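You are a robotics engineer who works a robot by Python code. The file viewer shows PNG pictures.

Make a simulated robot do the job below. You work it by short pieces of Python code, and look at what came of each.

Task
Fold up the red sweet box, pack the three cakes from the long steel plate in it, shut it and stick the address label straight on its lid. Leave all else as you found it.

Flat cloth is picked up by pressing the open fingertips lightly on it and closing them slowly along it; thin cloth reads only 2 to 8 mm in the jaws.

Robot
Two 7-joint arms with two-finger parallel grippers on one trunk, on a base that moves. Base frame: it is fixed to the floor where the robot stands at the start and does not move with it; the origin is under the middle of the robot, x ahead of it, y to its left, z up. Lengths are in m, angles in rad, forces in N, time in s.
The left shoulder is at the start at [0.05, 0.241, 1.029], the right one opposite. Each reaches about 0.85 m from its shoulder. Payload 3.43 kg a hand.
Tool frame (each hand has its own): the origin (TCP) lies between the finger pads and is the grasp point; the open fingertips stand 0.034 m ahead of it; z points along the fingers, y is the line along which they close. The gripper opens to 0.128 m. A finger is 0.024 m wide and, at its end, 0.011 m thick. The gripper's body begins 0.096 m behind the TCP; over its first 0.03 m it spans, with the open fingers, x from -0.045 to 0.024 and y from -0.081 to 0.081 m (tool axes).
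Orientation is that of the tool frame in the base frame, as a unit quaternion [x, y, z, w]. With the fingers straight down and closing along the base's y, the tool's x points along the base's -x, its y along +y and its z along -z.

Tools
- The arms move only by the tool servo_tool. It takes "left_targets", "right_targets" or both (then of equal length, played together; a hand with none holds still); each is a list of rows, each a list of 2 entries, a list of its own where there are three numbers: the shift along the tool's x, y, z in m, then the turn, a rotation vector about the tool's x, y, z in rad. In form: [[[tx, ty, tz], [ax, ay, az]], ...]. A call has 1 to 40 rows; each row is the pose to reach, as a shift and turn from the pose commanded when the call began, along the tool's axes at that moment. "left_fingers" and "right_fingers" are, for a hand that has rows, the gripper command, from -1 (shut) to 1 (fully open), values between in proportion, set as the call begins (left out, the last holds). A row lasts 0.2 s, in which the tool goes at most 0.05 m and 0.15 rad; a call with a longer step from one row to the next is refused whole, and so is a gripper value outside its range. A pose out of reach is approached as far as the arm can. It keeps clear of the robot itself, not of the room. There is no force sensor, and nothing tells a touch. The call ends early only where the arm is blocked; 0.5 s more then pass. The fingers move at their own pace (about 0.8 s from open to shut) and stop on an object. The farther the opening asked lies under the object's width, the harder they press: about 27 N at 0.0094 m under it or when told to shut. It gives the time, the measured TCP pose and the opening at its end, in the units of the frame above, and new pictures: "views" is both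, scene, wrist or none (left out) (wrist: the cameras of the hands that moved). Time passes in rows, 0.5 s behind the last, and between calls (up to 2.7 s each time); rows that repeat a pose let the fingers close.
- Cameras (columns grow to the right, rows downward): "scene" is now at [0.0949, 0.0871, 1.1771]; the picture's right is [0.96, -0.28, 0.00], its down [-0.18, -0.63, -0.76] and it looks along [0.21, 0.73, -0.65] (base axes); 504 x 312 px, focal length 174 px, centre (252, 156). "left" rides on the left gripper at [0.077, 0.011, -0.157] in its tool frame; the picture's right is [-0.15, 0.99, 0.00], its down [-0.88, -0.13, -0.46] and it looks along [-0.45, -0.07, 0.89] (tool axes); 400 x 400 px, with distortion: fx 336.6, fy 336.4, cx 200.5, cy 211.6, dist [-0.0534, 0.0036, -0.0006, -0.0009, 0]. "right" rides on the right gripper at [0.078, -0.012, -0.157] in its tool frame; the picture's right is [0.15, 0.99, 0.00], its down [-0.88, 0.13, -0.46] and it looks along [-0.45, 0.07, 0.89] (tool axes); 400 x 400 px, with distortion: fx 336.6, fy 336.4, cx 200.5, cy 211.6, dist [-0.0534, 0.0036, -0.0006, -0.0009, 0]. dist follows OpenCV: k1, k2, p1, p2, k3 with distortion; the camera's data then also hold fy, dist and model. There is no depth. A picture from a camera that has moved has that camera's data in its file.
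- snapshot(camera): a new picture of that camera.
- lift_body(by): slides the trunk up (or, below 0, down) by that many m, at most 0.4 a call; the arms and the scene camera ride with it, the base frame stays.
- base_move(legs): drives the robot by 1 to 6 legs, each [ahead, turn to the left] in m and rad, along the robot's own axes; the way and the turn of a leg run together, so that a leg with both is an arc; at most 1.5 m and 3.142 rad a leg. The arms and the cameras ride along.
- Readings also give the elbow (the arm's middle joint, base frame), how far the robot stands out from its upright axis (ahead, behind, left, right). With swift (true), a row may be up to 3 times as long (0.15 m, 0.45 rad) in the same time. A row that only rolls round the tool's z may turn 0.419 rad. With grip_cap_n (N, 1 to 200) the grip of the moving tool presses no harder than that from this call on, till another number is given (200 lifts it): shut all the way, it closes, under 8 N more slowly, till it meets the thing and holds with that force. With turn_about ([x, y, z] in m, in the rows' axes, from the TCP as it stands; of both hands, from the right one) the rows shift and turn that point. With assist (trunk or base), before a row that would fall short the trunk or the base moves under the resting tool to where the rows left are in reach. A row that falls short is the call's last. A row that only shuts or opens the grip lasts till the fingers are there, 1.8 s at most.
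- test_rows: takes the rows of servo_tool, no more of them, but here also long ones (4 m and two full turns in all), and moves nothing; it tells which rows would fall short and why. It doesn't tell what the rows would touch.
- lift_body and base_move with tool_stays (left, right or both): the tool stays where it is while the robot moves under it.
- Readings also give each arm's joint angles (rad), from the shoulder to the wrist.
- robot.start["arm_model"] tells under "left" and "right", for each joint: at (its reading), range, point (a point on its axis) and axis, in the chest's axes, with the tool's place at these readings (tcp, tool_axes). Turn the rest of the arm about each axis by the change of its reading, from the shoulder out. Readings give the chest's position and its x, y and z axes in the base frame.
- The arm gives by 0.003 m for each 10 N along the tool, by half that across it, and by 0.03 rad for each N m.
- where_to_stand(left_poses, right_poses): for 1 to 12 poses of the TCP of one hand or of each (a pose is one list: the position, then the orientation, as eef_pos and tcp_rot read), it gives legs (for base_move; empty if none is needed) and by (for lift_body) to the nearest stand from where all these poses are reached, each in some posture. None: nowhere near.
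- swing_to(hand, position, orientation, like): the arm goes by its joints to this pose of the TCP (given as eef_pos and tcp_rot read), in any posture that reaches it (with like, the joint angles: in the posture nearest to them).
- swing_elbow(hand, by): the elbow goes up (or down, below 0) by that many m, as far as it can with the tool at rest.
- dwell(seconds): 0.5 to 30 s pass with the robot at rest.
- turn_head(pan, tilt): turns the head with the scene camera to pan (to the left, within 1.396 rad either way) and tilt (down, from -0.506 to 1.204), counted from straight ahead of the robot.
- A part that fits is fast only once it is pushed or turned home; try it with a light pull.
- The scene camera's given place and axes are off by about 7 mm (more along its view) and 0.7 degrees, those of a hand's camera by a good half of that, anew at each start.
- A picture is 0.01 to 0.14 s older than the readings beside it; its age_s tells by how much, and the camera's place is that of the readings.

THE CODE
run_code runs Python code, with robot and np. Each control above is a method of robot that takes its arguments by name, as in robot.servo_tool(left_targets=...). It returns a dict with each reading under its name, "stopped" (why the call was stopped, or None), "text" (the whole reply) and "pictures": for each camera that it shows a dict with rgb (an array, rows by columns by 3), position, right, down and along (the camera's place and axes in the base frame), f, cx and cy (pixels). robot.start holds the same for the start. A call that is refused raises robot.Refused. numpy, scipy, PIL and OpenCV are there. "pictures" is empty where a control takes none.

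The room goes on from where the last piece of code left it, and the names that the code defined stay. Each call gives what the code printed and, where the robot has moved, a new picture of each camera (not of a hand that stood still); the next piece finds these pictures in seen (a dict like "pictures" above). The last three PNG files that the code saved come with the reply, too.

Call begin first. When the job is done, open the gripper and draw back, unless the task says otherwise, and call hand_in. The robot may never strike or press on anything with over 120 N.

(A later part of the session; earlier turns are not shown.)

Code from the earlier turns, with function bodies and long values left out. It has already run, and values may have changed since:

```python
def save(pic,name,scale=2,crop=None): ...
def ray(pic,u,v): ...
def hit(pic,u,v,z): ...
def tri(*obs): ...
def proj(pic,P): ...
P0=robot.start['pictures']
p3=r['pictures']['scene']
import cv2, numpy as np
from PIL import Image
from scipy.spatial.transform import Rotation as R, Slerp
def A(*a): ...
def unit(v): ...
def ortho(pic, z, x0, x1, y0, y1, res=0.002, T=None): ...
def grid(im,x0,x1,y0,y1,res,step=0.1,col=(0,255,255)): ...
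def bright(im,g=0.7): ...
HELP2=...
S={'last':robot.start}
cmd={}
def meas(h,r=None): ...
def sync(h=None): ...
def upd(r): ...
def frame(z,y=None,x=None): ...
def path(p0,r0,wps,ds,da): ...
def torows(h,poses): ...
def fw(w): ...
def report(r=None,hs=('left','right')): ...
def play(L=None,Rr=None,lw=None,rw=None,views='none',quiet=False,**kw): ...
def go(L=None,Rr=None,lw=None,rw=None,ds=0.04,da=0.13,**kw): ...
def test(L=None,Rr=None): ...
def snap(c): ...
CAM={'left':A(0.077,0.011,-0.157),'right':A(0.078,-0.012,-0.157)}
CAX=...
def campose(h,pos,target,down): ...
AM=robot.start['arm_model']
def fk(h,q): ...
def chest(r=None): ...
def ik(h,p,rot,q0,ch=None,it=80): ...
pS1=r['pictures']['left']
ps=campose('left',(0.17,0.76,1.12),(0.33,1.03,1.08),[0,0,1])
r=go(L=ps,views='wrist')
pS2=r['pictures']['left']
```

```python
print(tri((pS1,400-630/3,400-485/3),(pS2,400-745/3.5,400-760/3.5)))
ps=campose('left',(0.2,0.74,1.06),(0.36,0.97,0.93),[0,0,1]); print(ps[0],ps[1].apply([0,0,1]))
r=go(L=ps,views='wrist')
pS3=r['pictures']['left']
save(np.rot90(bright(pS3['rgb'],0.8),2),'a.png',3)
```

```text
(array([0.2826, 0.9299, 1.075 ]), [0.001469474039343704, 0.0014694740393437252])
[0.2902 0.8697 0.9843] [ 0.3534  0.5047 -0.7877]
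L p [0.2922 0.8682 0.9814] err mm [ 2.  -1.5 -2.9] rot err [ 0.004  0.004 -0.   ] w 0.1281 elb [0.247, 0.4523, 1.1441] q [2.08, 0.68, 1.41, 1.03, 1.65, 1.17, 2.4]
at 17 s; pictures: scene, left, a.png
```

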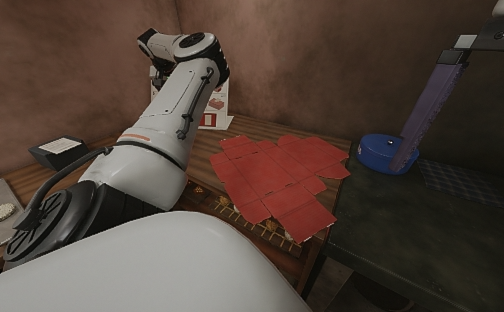

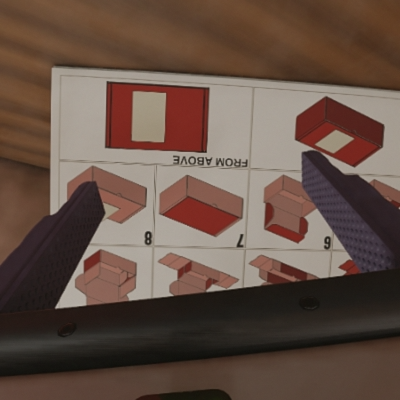

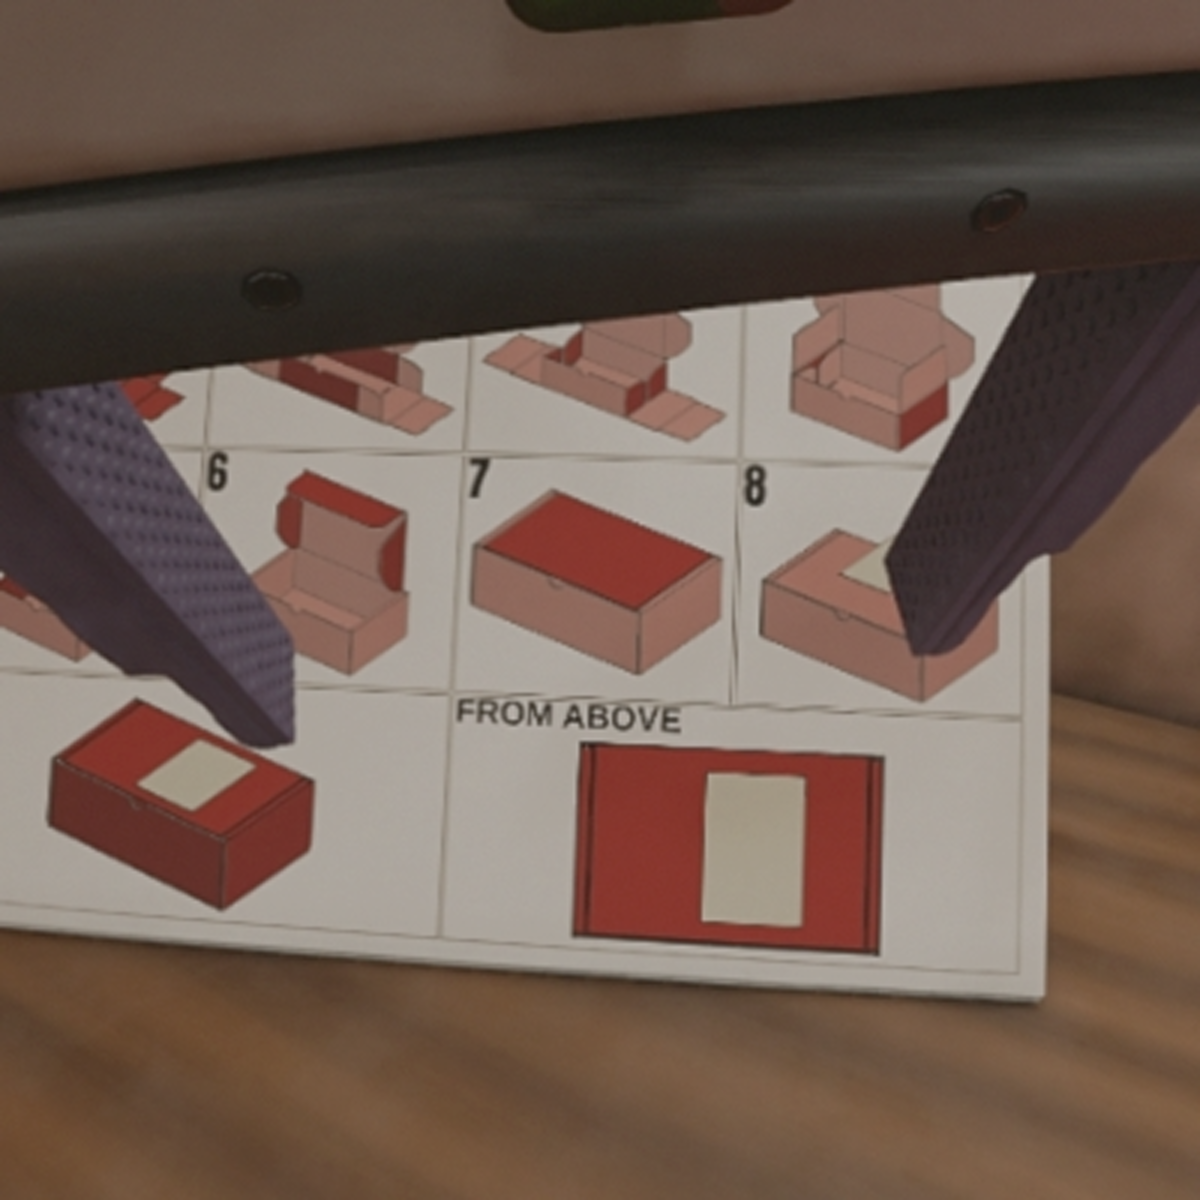

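```python
p,q=cmd['left']
go(L=(A(0.2,0.72,1.08),q),quiet=True)
DOWN=frame([0,0,-1],y=[0,1,0])
ps=campose('left',(0.30,0.55,1.30),(0.55,0.55,0.78),[1,0,0]); print(ps[0])
r=go(L=ps,views='wrist'); pb1=r['pictures']['left']
ps=campose('left',(0.42,0.50,1.30),(0.75,0.50,0.78),[1,0,0]); print(ps[0])
r=go(L=ps,views='wrist'); pb2=r['pictures']['left']
b=(0.2,0.9,0.1,0.9)
for n,p in zip('ab',(pb1,pb2)): Image.fromarray(grid(ortho(p,0.783,*b,res=0.0007),*b,0.0007)).save(n+'.png')
```

```text
[0.3739 0.5501 1.1411]
L p [0.3734 0.5512 1.1414] err mm [-0.5  1.1  0.3] rot err [ 0.004 -0.     0.001] w 0.1281 elb [0.2608, 0.3083, 1.2477] q [2.38, 0.15, 1.56, 0.86, 0.82, 1.98, 2.11]
[0.512  0.5001 1.1509]
L p [0.4823 0.5098 1.1497] err mm [-29.7   9.7  -1.2] rot err [0.001 0.021 0.003] w 0.1281 elb [0.2584, 0.3559, 1.2286] q [2.37, 0.33, 2.13, 0.3, 0.61, 2.01, 2.64]
at 22 s; pictures: scene, left, a.png, b.png
```

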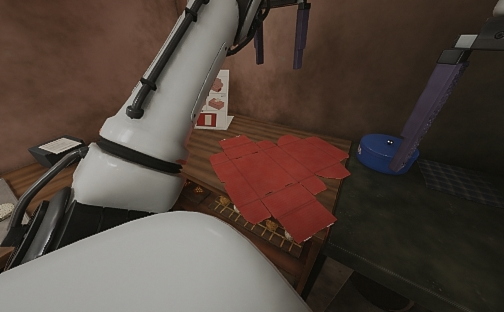

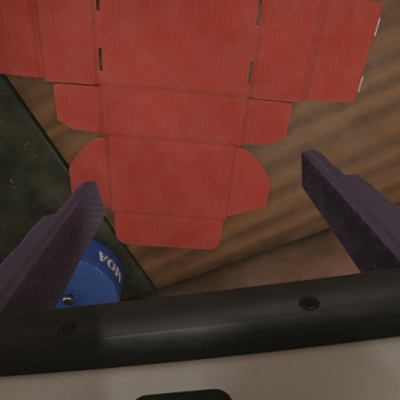

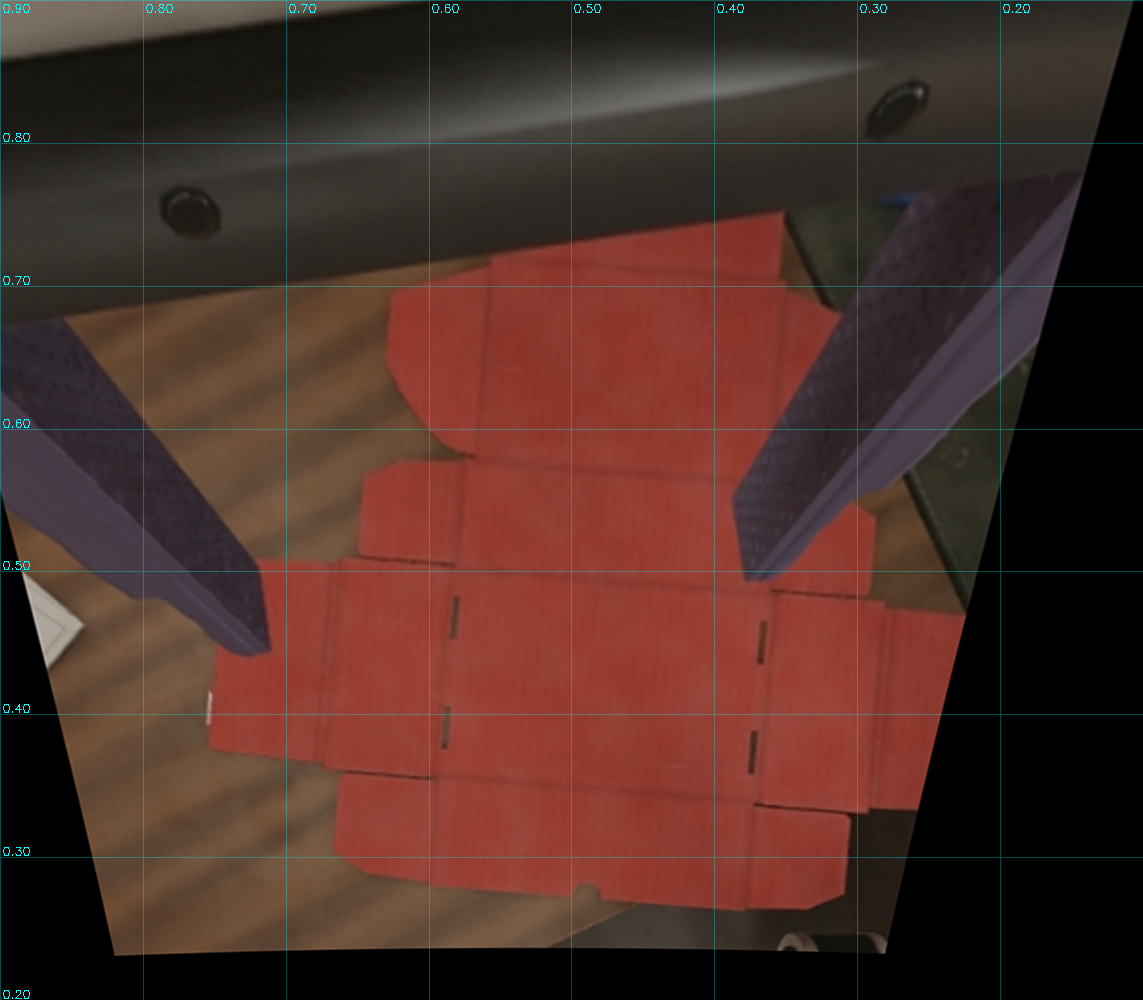

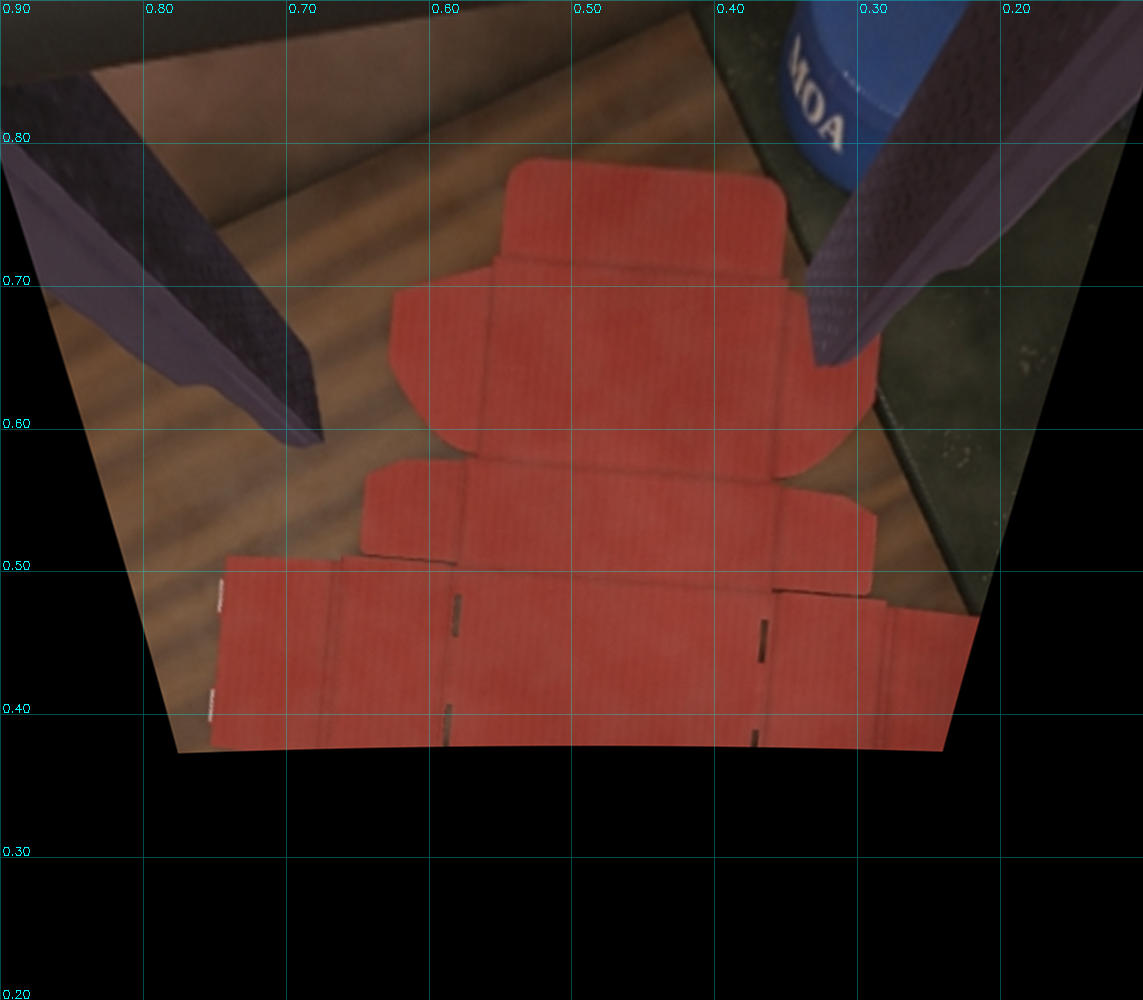

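```python
print(r['text'][:400])
sync('left')
r=go(L=(A(0.3,0.55,1.12),DOWN))
ps=campose('left',(0.0,0.55,1.25),(0.0,0.85,0.78),[0,1,0]); print(ps[0])
r=go(L=ps,views='wrist'); pt0=r['pictures']['left']
ps=campose('left',(-0.2,0.62,1.2),(-0.32,0.95,0.78),[-0.4,1,0]); print(ps[0])
r=go(L=ps,views='wrist'); pt1=r['pictures']['left']
b=(-0.7,0.4,0.3,1.3)
for n,p in zip('ab',(pt0,pt1)): Image.fromarray(grid(ortho(p,0.783,*b,res=0.001),*b,0.001)).save(n+'.png')
```

```text
time: 21.9
left_eef_pos: [0.4823, 0.5098, 1.1497]
left_tcp_rot: [-0.075, 0.997, -0.003, 0.036]
left_grip_width: 0.1281
left_joint angles: [2.368, 0.332, 2.133, 0.302, 0.609, 2.011, 2.639]
left_elbow: [0.2584, 0.3559, 1.2286]
left hand out of reach, approached as far as the arm can: row 4 (row 4: joint 6 at its end (1 is at the shoulder); short by 0.03 m and 0.017 rad)
right_eef_pos: [0.3673, 0.059
L p [0.304  0.5501 1.1191] err mm [ 4.   0.1 -0.9] rot err [-0.002 -0.004  0.   ] w 0.1281 elb [0.1744, 0.2814, 1.3098] q [2.75, 0.07, 1.94, 1.27, 0.34, 1.65, 2.0]
[-0.0001  0.6424  1.1011]
L p [0.001  0.6445 1.1019] err mm [1.1 2.1 0.8] rot err [-0.002  0.003 -0.003] w 0.1281 elb [0.1696, 0.3778, 1.278] q [2.65, 0.41, 0.92, 1.4, 0.7, 1.63, 2.64]
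[-0.2378  0.724   1.0642]
L p [-0.1814  0.7084  1.07  ] err mm [ 56.4 -15.6   5.8] rot err [-0.028  0.003 -0.094] w 0.1281 elb [0.0597, 0.5103, 1.1848] q [2.96, 1.05, 0.04, 1.04, 1.34, 1.82, 2.57]
at 29 s; pictures: scene, left, a.png, b.png
```

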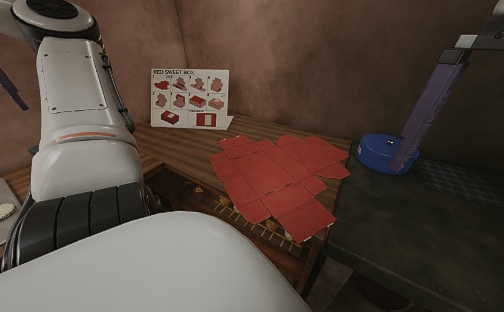

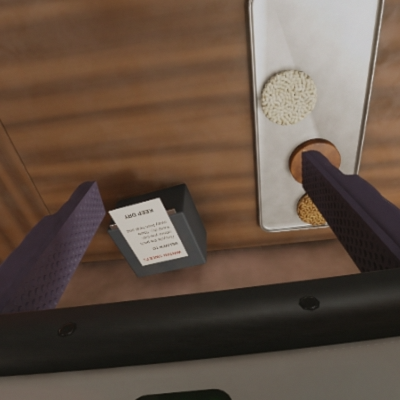

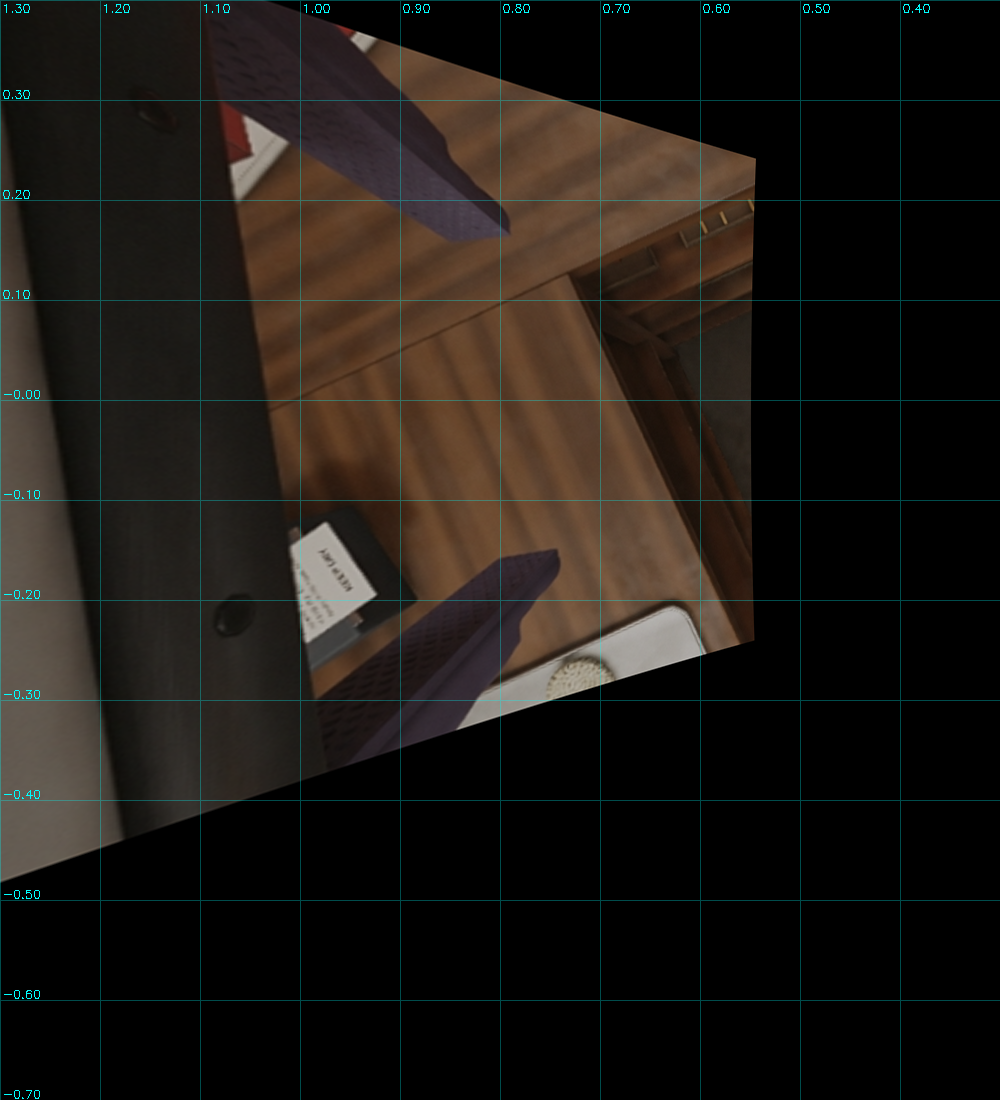

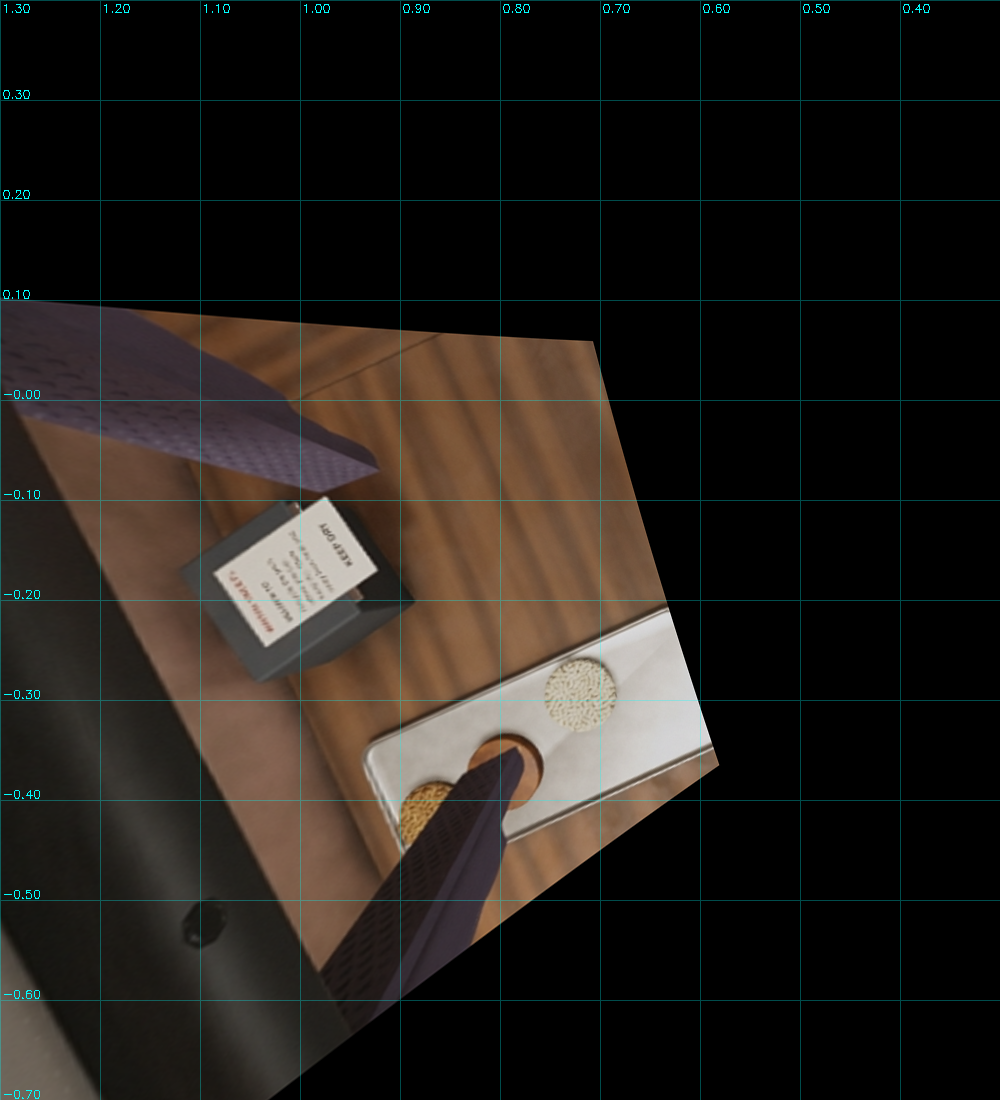

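```python
import time; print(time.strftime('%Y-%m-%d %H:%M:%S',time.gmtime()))
sync()
src=open('help2.py').read().replace("if r['stopped']:\n","if r['stopped'] or 'out of reach' in r['text']:\n").replace("print(r['text'][:600])","print([l for l in r['text'].split('\\n') if 'reach' in l or 'block' in l or 'stop' in l])").replace("S={'last':robot.start}\ncmd={}\n","")
open('help2b.py','w').write(src); exec(src)
go(L=[(A(0.05,0.6,1.08),frame([0,0,-1],y=[-1,1,0])),(A(0.3,0.38,1.05),DOWN)],Rr=(A(0.3,-0.3,1.05),DOWN))
r=upd(robot.lift_body(by=0.18)); sync(); print(r['text'])
go(L=(A(0.3,0.33,1.05),DOWN),Rr=(A(0.3,-0.33,1.05),DOWN))
r=upd(robot.turn_head(pan=0.5,tilt=1.0)); ph=r['pictures']['scene']; save(bright(ph['rgb']),'a.png',2.5)
print(r['text'])
```

```text
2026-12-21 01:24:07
L p [0.2555 0.4223 1.0569] err mm [-44.5  42.3   6.9] rot err [0.    0.002 0.15 ] w 0.1281 elb [0.3205, 0.1615, 1.1586] q [1.99, -0.32, 1.03, 1.93, 0.9, 1.99, 1.42]
R p [ 0.3013 -0.2974  1.0507] err mm [1.3 2.6 0.7] rot err [ 0.    -0.002  0.   ] w 0.128 elb [0.1425, -0.5139, 1.1454] q [2.48, 1.13, -1.7, 2.0, -0.89, 2.02, -2.14]
["left hand out of reach, approached as far as the arm can: row 18 (row 18: the arm would meet the robot's body; short by 0.026 m and 0.052 rad)"]
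Traceback (most recent call last):
  File "code11", line 6, in <module>
    go(L=[(A(0.05,0.6,1.08),frame([0,0,-1],y=[-1,1,0])),(A(0.3,0.38,1.05),DOWN)],Rr=(A(0.3,-0.3,1.05),DOWN))
    ~~^^^^^^^^^^^^^^^^^^^^^^^^^^^^^^^^^^^^^^^^^^^^^^^^^^^^^^^^^^^^^^^^^^^^^^^^^^^^^^^^^^^^^^^^^^^^^^^^^^^^^^
RuntimeError: stopped: None
at 33 s; pictures: scene, right, left
```

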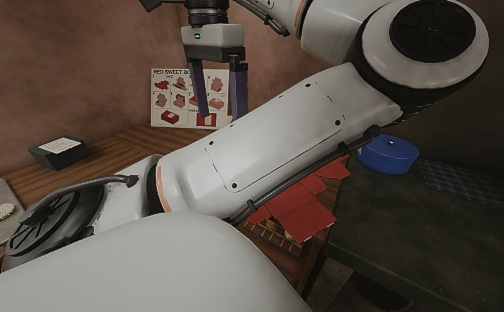

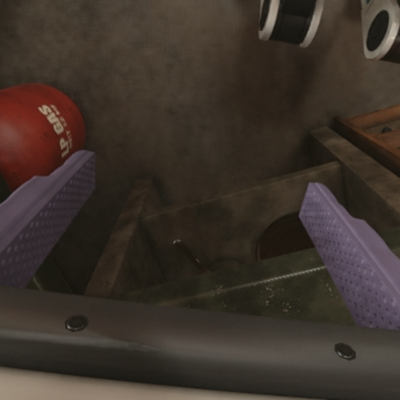

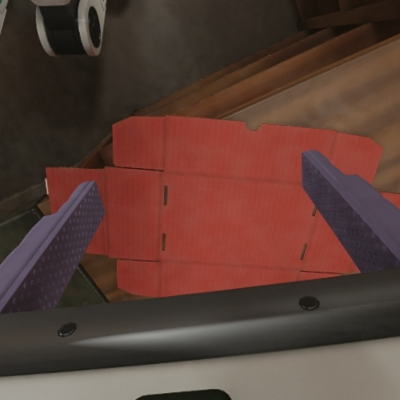

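```python
r=upd(robot.lift_body(by=0.18)); sync(); report()
r=upd(robot.swing_to(hand='left',position=[0.3,0.33,1.12],orientation=DOWN.as_quat().tolist(),like=[2.3,1.1,1.7,2.0,0.89,1.8,2.14])); sync(); report()
go(L=(A(0.3,0.3,1.05),DOWN),Rr=(A(0.3,-0.3,1.05),DOWN))
r=upd(robot.turn_head(pan=0.5,tilt=1.0)); ph=r['pictures']['scene']; save(bright(ph['rgb']),'a.png',2.5)
print(r['text'])
```

```text
L p [0.2554 0.421  1.2366] err mm [0. 0. 0.] rot err [0. 0. 0.] w 0.1281 elb [0.3181, 0.1596, 1.3407] q [1.99, -0.32, 1.04, 1.93, 0.9, 1.99, 1.42]
R p [ 0.302  -0.2982  1.2298] err mm [0. 0. 0.] rot err [0. 0. 0.] w 0.128 elb [0.1436, -0.5119, 1.3272] q [2.49, 1.13, -1.72, 2.0, -0.89, 2.01, -2.15]
Traceback (most recent call last):
  File "code12", line 3, in <module>
    r=upd(robot.swing_to(hand='left',position=[0.3,0.33,1.12],orientation=DOWN.as_quat().tolist(),like=[2.3,1.1,1.7,2.0,0.89,1.8,2.14])); sync(); report()
          ~~~~~~~~~~~~~~^^^^^^^^^^^^^^^^^^^^^^^^^^^^^^^^^^^^^^^^^^^^^^^^^^^^^^^^^^^^^^^^^^^^^^^^^^^^^^^^^^^^^^^^^^^^^^^^^^^^^^^^^^^^^^^
Refused: it found no way there; nothing moved
at 35 s; pictures: scene, right, left
```

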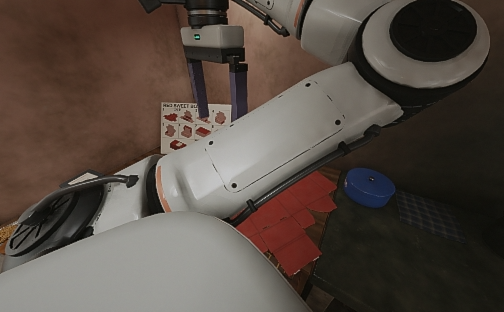

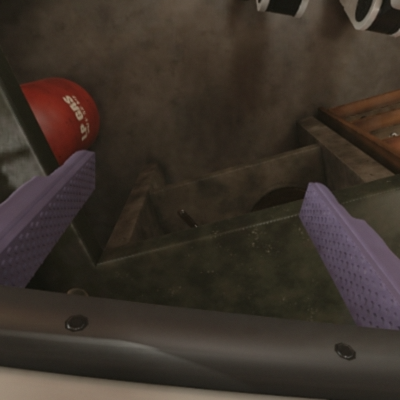

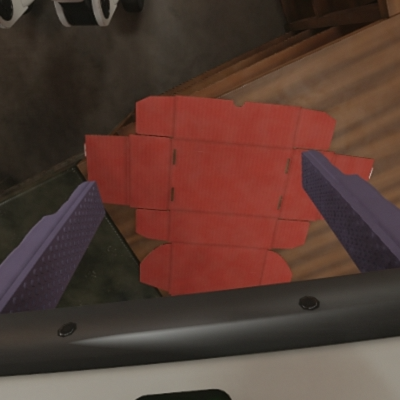

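```python
r=upd(robot.swing_elbow(hand='left',by=0.2)); sync(); report(hs=['left'])
go(L=(A(0.36,0.40,1.2),DOWN))
r=upd(robot.swing_elbow(hand='left',by=0.2)); sync(); report(hs=['left'])
try:
    r=upd(robot.swing_to(hand='left',position=[0.33,0.3,1.17],orientation=DOWN.as_quat().tolist(),like=[2.3,1.1,1.7,2.0,0.89,1.8,2.14])); sync(); report()
except robot.Refused as e: print(e)
```

```text
L p [0.2552 0.4211 1.2369] err mm [0. 0. 0.] rot err [0. 0. 0.] w 0.1281 elb [0.3181, 0.1596, 1.3407] q [1.99, -0.32, 1.04, 1.93, 0.9, 1.99, 1.42]
L p [0.2684 0.4192 1.2321] err mm [-91.6  19.2  32.1] rot err [-0.002  0.002  0.13 ] w 0.1281 elb [0.3244, 0.1559, 1.3312] q [1.96, -0.33, 1.03, 1.92, 0.94, 2.01, 1.44]
R p [ 0.3015 -0.2982  1.2303] err mm [-0.4  0.   0.1] rot err [0. 0. 0.] w 0.128 elb [0.144, -0.515, 1.328] q [2.49, 1.13, -1.72, 2.0, -0.89, 2.01, -2.15]
["left hand out of reach, approached as far as the arm can: row 1 (row 1: the arm would meet the robot's body; short by 0.024 m and 0.035 rad)"]
Traceback (most recent call last):
  File "code13", line 3, in <module>
    go(L=(A(0.36,0.40,1.2),DOWN))
    ~~^^^^^^^^^^^^^^^^^^^^^^^^^^^
RuntimeError: stopped: None
at 36 s; pictures: scene, left
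```

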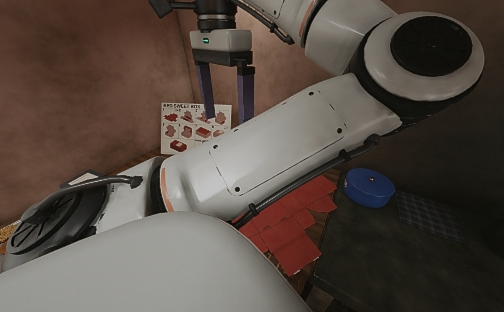

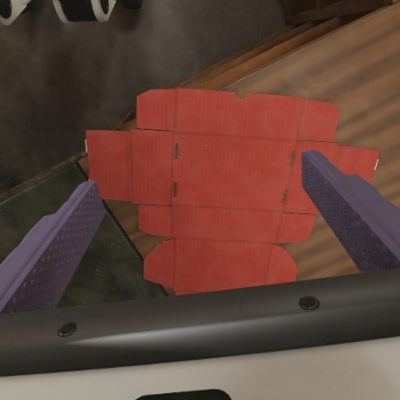

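```python
go(L=(A(0.22,0.58,1.17),DOWN))
r=upd(robot.swing_elbow(hand='left',by=0.2)); sync(); report(hs=['left'])
go(L=(A(0.36,0.52,1.10),DOWN))
r=upd(robot.swing_elbow(hand='left',by=0.2)); sync(); report(hs=['left'])
try:
    r=upd(robot.swing_to(hand='left',position=[0.36,0.33,1.1],orientation=DOWN.as_quat().tolist(),like=[2.0,1.0,1.7,1.7,0.89,1.6,2.14])); sync(); report()
except robot.Refused as e: print(e)
```

```text
L p [0.2188 0.5828 1.1687] err mm [-1.2  2.8 -1.3] rot err [-0.002  0.    -0.002] w 0.1281 elb [0.3098, 0.2988, 1.367] q [2.1, 0.13, 1.3, 1.72, 1.02, 1.67, 1.2]
L p [0.2187 0.583  1.1692] err mm [0. 0. 0.] rot err [0. 0. 0.] w 0.1281 elb [0.1503, 0.3024, 1.4971] q [2.83, 0.14, 1.89, 1.72, 0.27, 1.2, 1.8]
L p [0.3601 0.517  1.0991] err mm [ 0.1 -3.  -0.9] rot err [-0.002  0.002 -0.002] w 0.1281 elb [0.2486, 0.265, 1.4498] q [2.48, 0.02, 2.12, 1.69, 0.6, 1.14, 1.95]
L p [0.36   0.5169 1.0995] err mm [0. 0. 0.] rot err [0. 0. 0.] w 0.1281 elb [0.197, 0.306, 1.4738] q [2.68, 0.17, 2.33, 1.69, 0.26, 1.03, 2.2]
it found no way there; nothing moved
at 42 s; pictures: scene, left
```

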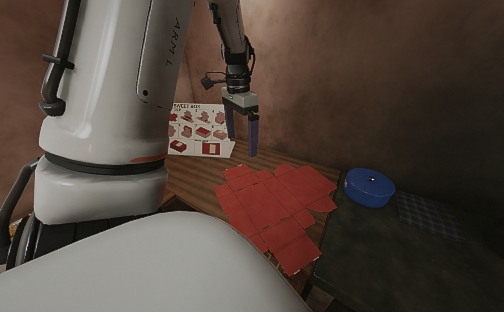

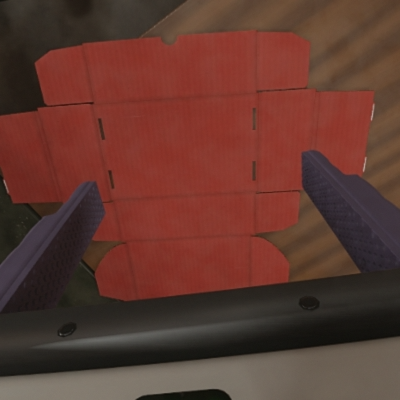

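```python
for seed in ([2.3,1.1,-1.7,2.0,0.89,1.8,2.14],[2.3,1.1,-1.7,2.0,-0.89,1.8,-2.14]):
    print(ik('left',(0.36,0.33,1.1),DOWN,seed)[:2])
FWD=frame([1,0,0],y=[0,1,0])
go(L=(A(0.60,0.45,1.25),FWD))
for i in range(2):
    r=upd(robot.swing_elbow(hand='left',by=-0.4)); sync(); report(hs=['left'])
```

```text
(array([ 2.4977,  0.9746, -2.5456,  1.4223, -0.8664,  1.6277,  2.982 ]), np.float64(0.167909853144065))
(array([ 2.182 ,  1.262 , -1.8203,  2.0692, -1.2491,  1.7762, -2.3241]), np.float64(1.1493824048921568e-06))
L p [0.6006 0.4477 1.2506] err mm [ 0.6 -2.3  0.6] rot err [ 0.004  0.003 -0.004] w 0.1281 elb [0.2092, 0.3057, 1.4663] q [2.64, 0.18, 2.55, 1.93, 2.45, 1.08, 0.53]
L p [0.6016 0.4474 1.2508] err mm [0. 0. 0.] rot err [0. 0. 0.] w 0.1281 elb [0.3254, 0.161, 1.3298] q [2.0, -0.32, 1.87, 1.93, 2.82, 1.5, 1.29]
L p [0.6015 0.4477 1.2505] err mm [0. 0. 0.] rot err [0. 0. 0.] w 0.1281 elb [0.3254, 0.161, 1.3298] q [2.0, -0.32, 1.88, 1.93, 2.82, 1.5, 1.29]
at 48 s; pictures: scene, left
```

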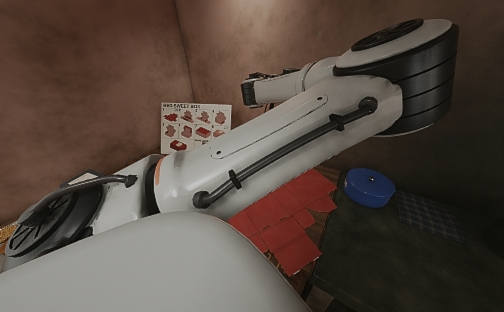

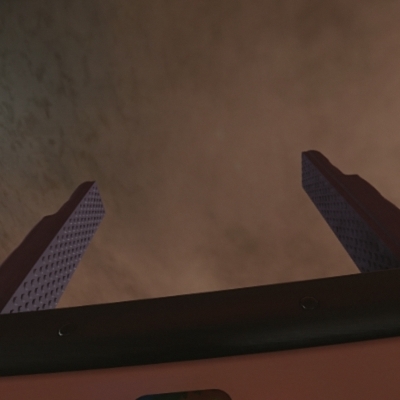

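```python
TH=0.453
def room(p): p=np.atleast_2d(p); return np.c_[p[:,0]*np.cos(TH)+p[:,1]*np.sin(TH),-p[:,0]*np.sin(TH)+p[:,1]*np.cos(TH),p[:,2]]
def fkw(h,q):
    c,Cm=chest(); p,Rm,pts,ax=fk(h,q); return Cm@p+c,R.from_matrix(Cm@Rm),pts@Cm.T+c
q0=np.array(S['last']['left_joint angles'])
W=[q0,A(1.6,0.0,1.2,1.5,2.2,0.9,1.0),A(1.1,0.3,0.4,1.4,1.0,0.7,0.3),A(1.1,0.6,-0.5,1.5,0,0.8,-0.8),A(1.6,1.0,-1.3,1.8,-0.8,1.3,-1.7),A(2.18,1.26,-1.82,2.07,-1.25,1.78,-2.32)]
for a,b in zip(W[:-1],W[1:]):
    for t in (0.5,1):
        p,q,pts=fkw('left',a+(b-a)*t); print(t,p,room(p)[0],'elb',pts[3],'wr',pts[5],'z',q.apply([0,0,1]))
```

```text
0.5 [0.5772 0.597  1.2123] [0.7803 0.2841 1.2123] elb [0.3516 0.2111 1.2793] wr [0.3736 0.5105 1.2945] z [ 0.8628  0.3663 -0.3486]
1 [0.5198 0.7205 1.2479] [0.7827 0.4203 1.2479] elb [0.3604 0.2595 1.2245] wr [0.3984 0.5371 1.3335] z [ 0.5146  0.777  -0.3626]
0.5 [0.4068 0.7549 1.3451] [0.6962 0.5007 1.3451] elb [0.3507 0.3014 1.1551] wr [0.4189 0.5193 1.3507] z [-0.0513  0.9984 -0.0236]
1 [0.4373 0.6386 1.4765] [0.6727 0.3828 1.4765] elb [0.321  0.3399 1.0913] wr [0.4732 0.4695 1.3158] z [-0.1523  0.7165  0.6808]
0.5 [0.4586 0.3948 1.5695] [0.5851 0.1543 1.5695] elb [0.309  0.3748 1.0992] wr [0.4934 0.3858 1.3363] z [-0.1476  0.038   0.9883]
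1 [0.5091 0.1549 1.4611] [ 0.5255 -0.0836  1.4611] elb [0.2916 0.4079 1.1053] wr [0.5122 0.3133 1.2862] z [-0.0133 -0.6713  0.7411]
0.5 [0.4352 0.0537 1.3271] [ 0.4148 -0.1422  1.3271] elb [0.2752 0.4523 1.1705] wr [0.4784 0.2854 1.3164] z [-0.183  -0.9821  0.0456]
1 [0.4167 0.1171 1.1531] [ 0.426  -0.0771  1.1531] elb [0.2343 0.4913 1.2189] wr [0.4462 0.2959 1.3044] z [-0.1244 -0.7574 -0.641 ]
0.5 [0.3898 0.2193 1.1109] [0.4465 0.0266 1.1109] elb [0.1935 0.5127 1.2556] wr [0.4037 0.3103 1.3282] z [-0.0585 -0.3857 -0.9208]
1 [0.3592 0.3304 1.0998] [0.4676 0.1398 1.0998] elb [0.1466 0.5301 1.269 ] wr [0.36   0.3292 1.3358] z [-0.0034  0.0047 -1.    ]
at 48 s; pictures: none, as the robot has not moved
```

```python
def swingq(h,q):
    p,ro,_=fkw(h,q)
    r=upd(robot.swing_to(hand=h,position=p.tolist(),orientation=ro.as_quat().tolist(),like=list(map(float,q)))); sync(); report(hs=[h]); return r
for q in W[1:]:
    swingq('left',q)
go(L=(A(0.3,0.3,1.05),DOWN),Rr=(A(0.3,-0.3,1.05),DOWN))
r=upd(robot.turn_head(pan=0.5,tilt=1.0)); ph=r['pictures']['scene']; save(bright(ph['rgb']),'a.png',2.5)
print(r['text'])
```

```text
L p [0.5195 0.7215 1.2485] err mm [0. 0. 0.] rot err [0. 0. 0.] w 0.1281 elb [0.3579, 0.2622, 1.225] q [1.61, 0.0, 1.2, 1.5, 2.2, 0.9, 1.0]
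L p [0.4353 0.6392 1.4773] err mm [0. 0. 0.] rot err [0. 0. 0.] w 0.1281 elb [0.2721, 0.2673, 1.4232] q [2.38, 0.05, 2.41, 1.41, 1.14, -1.47, -1.52]
Traceback (most recent call last):
  File "code17", line 6, in <module>
    swingq('left',q)
    ~~~~~~^^^^^^^^^^
  File "code17", line 4, in swingq
    r=upd(robot.swing_to(hand=h,position=p.tolist(),orientation=ro.as_quat().tolist(),like=list(map(float,q)))); sync(); report(hs=[h]); return r
          ~~~~~~~~~~~~~~^^^^^^^^^^^^^^^^^^^^^^^^^^^^^^^^^^^^^^^^^^^^^^^^^^^^^^^^^^^^^^^^^^^^^^^^^^^^^^^^^^^^^^
Refused: it found no way there; nothing moved
at 53 s; pictures: scene, left
```

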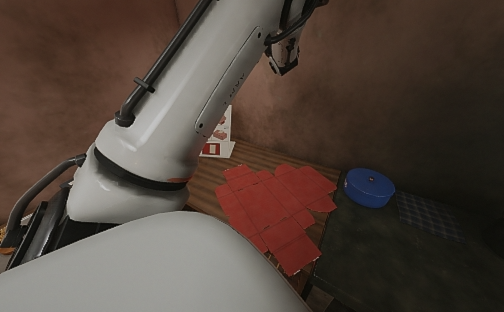

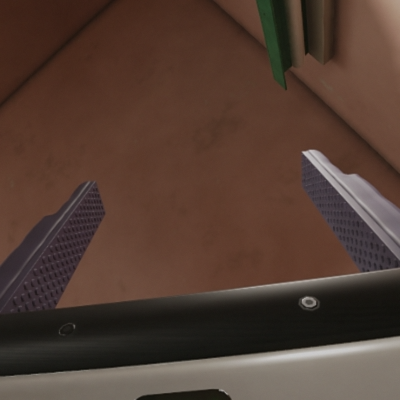

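```python
for i in range(2):
    r=upd(robot.swing_elbow(hand='left',by=-0.4)); sync(); report(hs=['left'])
print(r['text'])
```

```text
L p [0.4358 0.6389 1.4745] err mm [0. 0. 0.] rot err [0. 0. 0.] w 0.1281 elb [0.3592, 0.2302, 1.1707] q [1.4, -0.08, 0.98, 1.41, 2.83, -0.51, -1.99]
L p [0.4357 0.6392 1.4745] err mm [0. 0. 0.] rot err [0. 0. 0.] w 0.1281 elb [0.3592, 0.2302, 1.1707] q [1.4, -0.08, 0.98, 1.41, 2.83, -0.51, -1.99]
time: 56.1
left_eef_pos: [0.4357, 0.6392, 1.4745]
left_tcp_rot: [-0.341, -0.209, -0.311, 0.862]
left_grip_width: 0.1281
left_joint angles: [1.401, -0.08, 0.981, 1.41, 2.829, -0.51, -1.99]
left_elbow: [0.3592, 0.2302, 1.1707]
left hand out of reach, approached as far as the arm can: row 1
right_eef_pos: [0.3022, -0.298, 1.2302]
right_tcp_rot: [0.0, 1.0, 0.0, 0.001]
right_grip_width: 0.128
right_joint angles: [2.503, 1.131, -1.733, 2.0, -0.892, 2.005, -2.149]
right_elbow: [0.1415, -0.5117, 1.3302]
trunk travel left (down, up): [-0.38, 0.021]
robot x, y, heading: [0.0027, 0.0016, 0.0]
stands out: [0.549, 0.28, 0.711, 0.578]
chest position: [0.0001, 0.0002, 1.2101]
chest axes: [[1.0, 0.0, 0.0], [0.0, 1.0, 0.0], [0.0, 0.0, 1.0]]
head pan, tilt: [0.998, 0.599]
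at 56 s; pictures: scene
```

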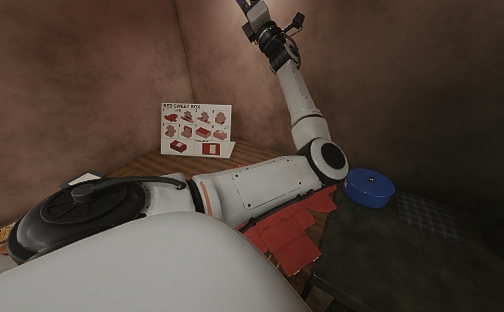

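```python
def tryq(h,q):
    try: swingq(h,q); return True
    except robot.Refused as e: print('refused',q,e); return False
tryq('left',A(1.3,0.1,0.7,1.41,1.6,-0.3,-1.6))
tryq('left',A(1.2,0.3,0.3,1.41,0.4,0.3,-1.0))
```

```text
L p [0.5386 0.5734 1.5469] err mm [0. 0. 0.] rot err [0. 0. 0.] w 0.1281 elb [0.3152, 0.2137, 1.371] q [2.14, -0.14, 1.91, 1.41, 0.82, -1.16, -2.08]
L p [0.4961 0.5234 1.5867] err mm [0. 0. 0.] rot err [0. 0. 0.] w 0.1281 elb [0.2717, 0.2223, 1.4226] q [2.38, -0.12, 2.24, 1.4, -2.34, 1.46, -0.1]
at 64 s; pictures: scene, left
```

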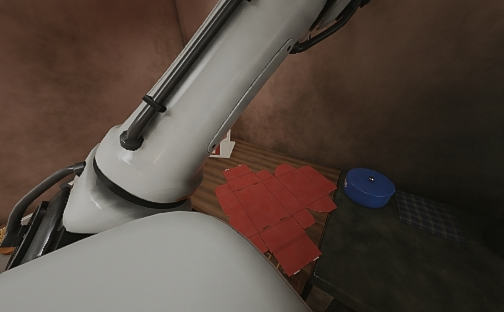

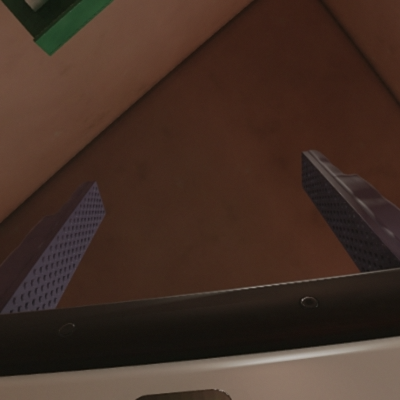

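```python
for i in range(2):
    r=upd(robot.swing_elbow(hand='left',by=-0.4)); sync(); report(hs=['left'])
print([l for l in r['text'].split('\n') if 'reach' in l])
```

```text
L p [0.4958 0.5236 1.5867] err mm [0. 0. 0.] rot err [0. 0. 0.] w 0.1281 elb [0.3526, 0.2735, 1.1491] q [1.32, 0.06, 0.61, 1.41, -0.78, 0.35, -0.1]
L p [0.4957 0.5237 1.587 ] err mm [0. 0. 0.] rot err [0. 0. 0.] w 0.1281 elb [0.3375, 0.3279, 1.125] q [1.22, 0.26, 0.35, 1.41, 0.18, 0.28, -0.83]
['left hand out of reach, approached as far as the arm can: row 1']
at 69 s; pictures: scene
```

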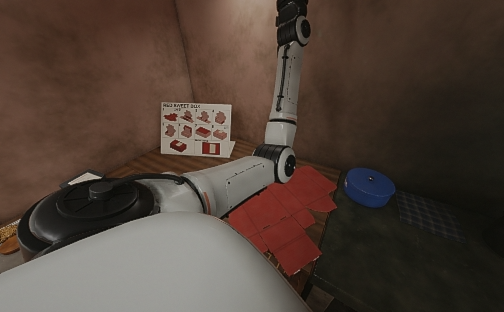

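```python
q0=np.array(S['last']['left_joint angles'])
wps=[fkw('left',q0+(W[3]-q0)*t)[:2] for t in (0.33,0.66,1)]
go(L=wps)
r=upd(robot.swing_elbow(hand='left',by=0.08)); sync(); report(hs=['left'])
```

```text
L p [0.5099 0.1552 1.4636] err mm [1.7 0.2 2.7] rot err [-0.004 -0.006 -0.003] w 0.1281 elb [0.2974, 0.3878, 1.0979] q [1.07, 0.53, -0.41, 1.48, -0.13, 0.81, -0.71]
L p [0.5101 0.1555 1.4622] err mm [0. 0. 0.] rot err [0. 0. 0.] w 0.1281 elb [0.2718, 0.4545, 1.1761] q [1.37, 0.81, -1.02, 1.49, 0.6, 0.9, -1.21]
at 73 s; pictures: scene, left
```

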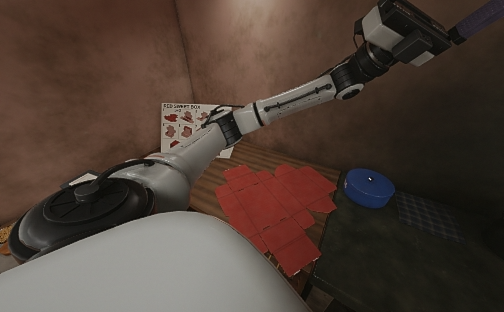

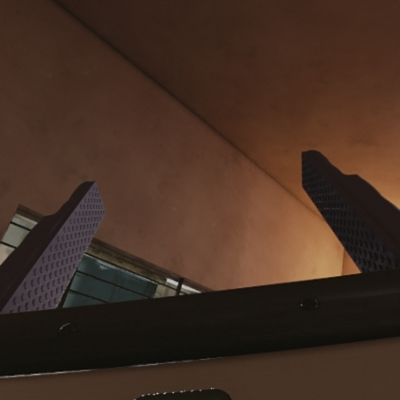

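```python
q0=np.array(S['last']['left_joint angles'])
wps=[fkw('left',q0+(W[4]-q0)*t)[:2] for t in (0.33,0.66,1)]+[fkw('left',W[4]+(W[5]-W[4])*t)[:2] for t in (0.5,1)]
go(L=wps)
go(L=(A(0.3,0.3,1.05),DOWN),Rr=(A(0.3,-0.3,1.05),DOWN))
r=upd(robot.turn_head(pan=0.5,tilt=1.0)); ph=r['pictures']['scene']; save(bright(ph['rgb']),'a.png',2.5)
print(r['text'])
```

```text
L p [0.3574 0.3306 1.1046] err mm [-0.9  0.   1.2] rot err [-0.003  0.002  0.   ] w 0.1281 elb [0.1585, 0.5273, 1.2421] q [1.85, 1.26, -1.43, 2.06, -1.29, 1.89, -2.28]
L p [0.2984 0.2996 1.052 ] err mm [-1.6 -0.4  2. ] rot err [ 0.    -0.002  0.006] w 0.1281 elb [0.1295, 0.539, 1.2281] q [1.81, 1.37, -1.49, 2.37, -1.31, 1.75, -2.11]
R p [ 0.2978 -0.2986  1.051 ] err mm [-2.2  1.4  1. ] rot err [ 0.    -0.002  0.   ] w 0.128 elb [0.124, -0.5377, 1.2499] q [2.19, 1.36, -1.91, 2.37, -1.29, 1.67, -2.13]
time: 81.3
left_eef_pos: [0.2984, 0.2995, 1.052]
left_tcp_rot: [-0.002, 1.0, 0.0, 0.0]
left_grip_width: 0.1281
left_joint angles: [1.808, 1.367, -1.492, 2.367, -1.312, 1.752, -2.112]
left_elbow: [0.1295, 0.539, 1.2281]
right_eef_pos: [0.2978, -0.2987, 1.0515]
right_tcp_rot: [0.0, 1.0, 0.0, 0.001]
right_grip_width: 0.128
right_joint angles: [2.196, 1.358, -1.911, 2.372, -1.288, 1.669, -2.135]
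right_elbow: [0.124, -0.5377, 1.2499]
trunk travel left (down, up): [-0.38, 0.021]
robot x, y, heading: [0.0027, 0.0016, 0.0]
stands out: [0.346, 0.28, 0.602, 0.604]
chest position: [0.0008, -0.0005, 1.2086]
chest axes: [[1.0, 0.0, 0.0], [0.0, 1.0, 0.0], [0.0, 0.0, 1.0]]
head pan, tilt: [0.499, 1.0]
at 81 s; pictures: scene, right, left, a.png
```

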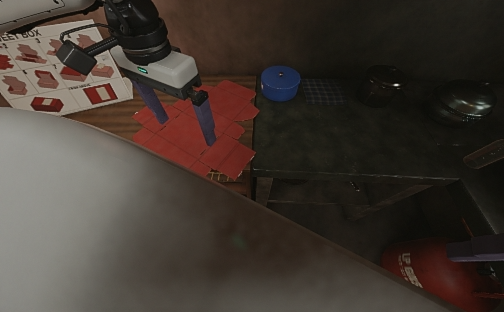

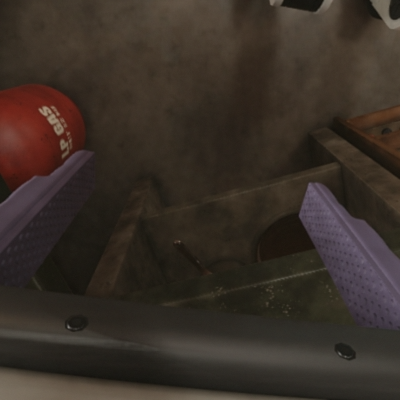

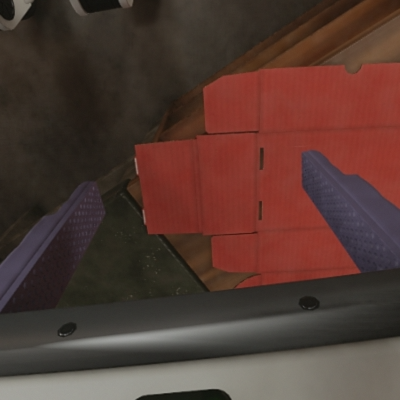

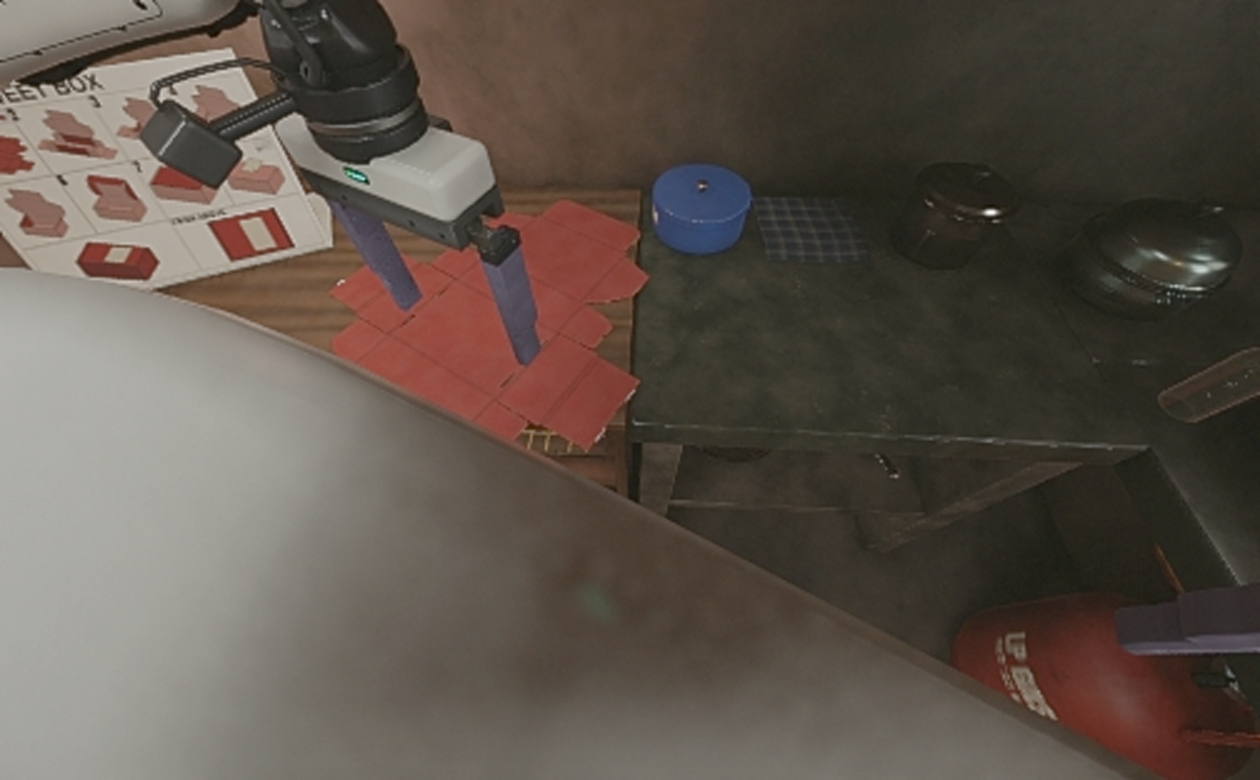

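```python
r=upd(robot.turn_head(pan=0.0,tilt=0.7))
r=upd(robot.base_move(legs=[[0,2.2],[0.22,0]])); sync(); pc=r['pictures']['scene']; save(bright(pc['rgb']),'a.png',2.5)
print(r['robot x, y, heading'],r['stopped'])
r=upd(robot.turn_head(pan=1.2,tilt=0.6)); save(bright(r['pictures']['scene']['rgb']),'b.png',2)
r=upd(robot.turn_head(pan=0.0,tilt=0.8))
```

```text
[-0.1256, 0.178, 2.17] None
at 93 s; pictures: scene, right, left, a.png, b.png
```

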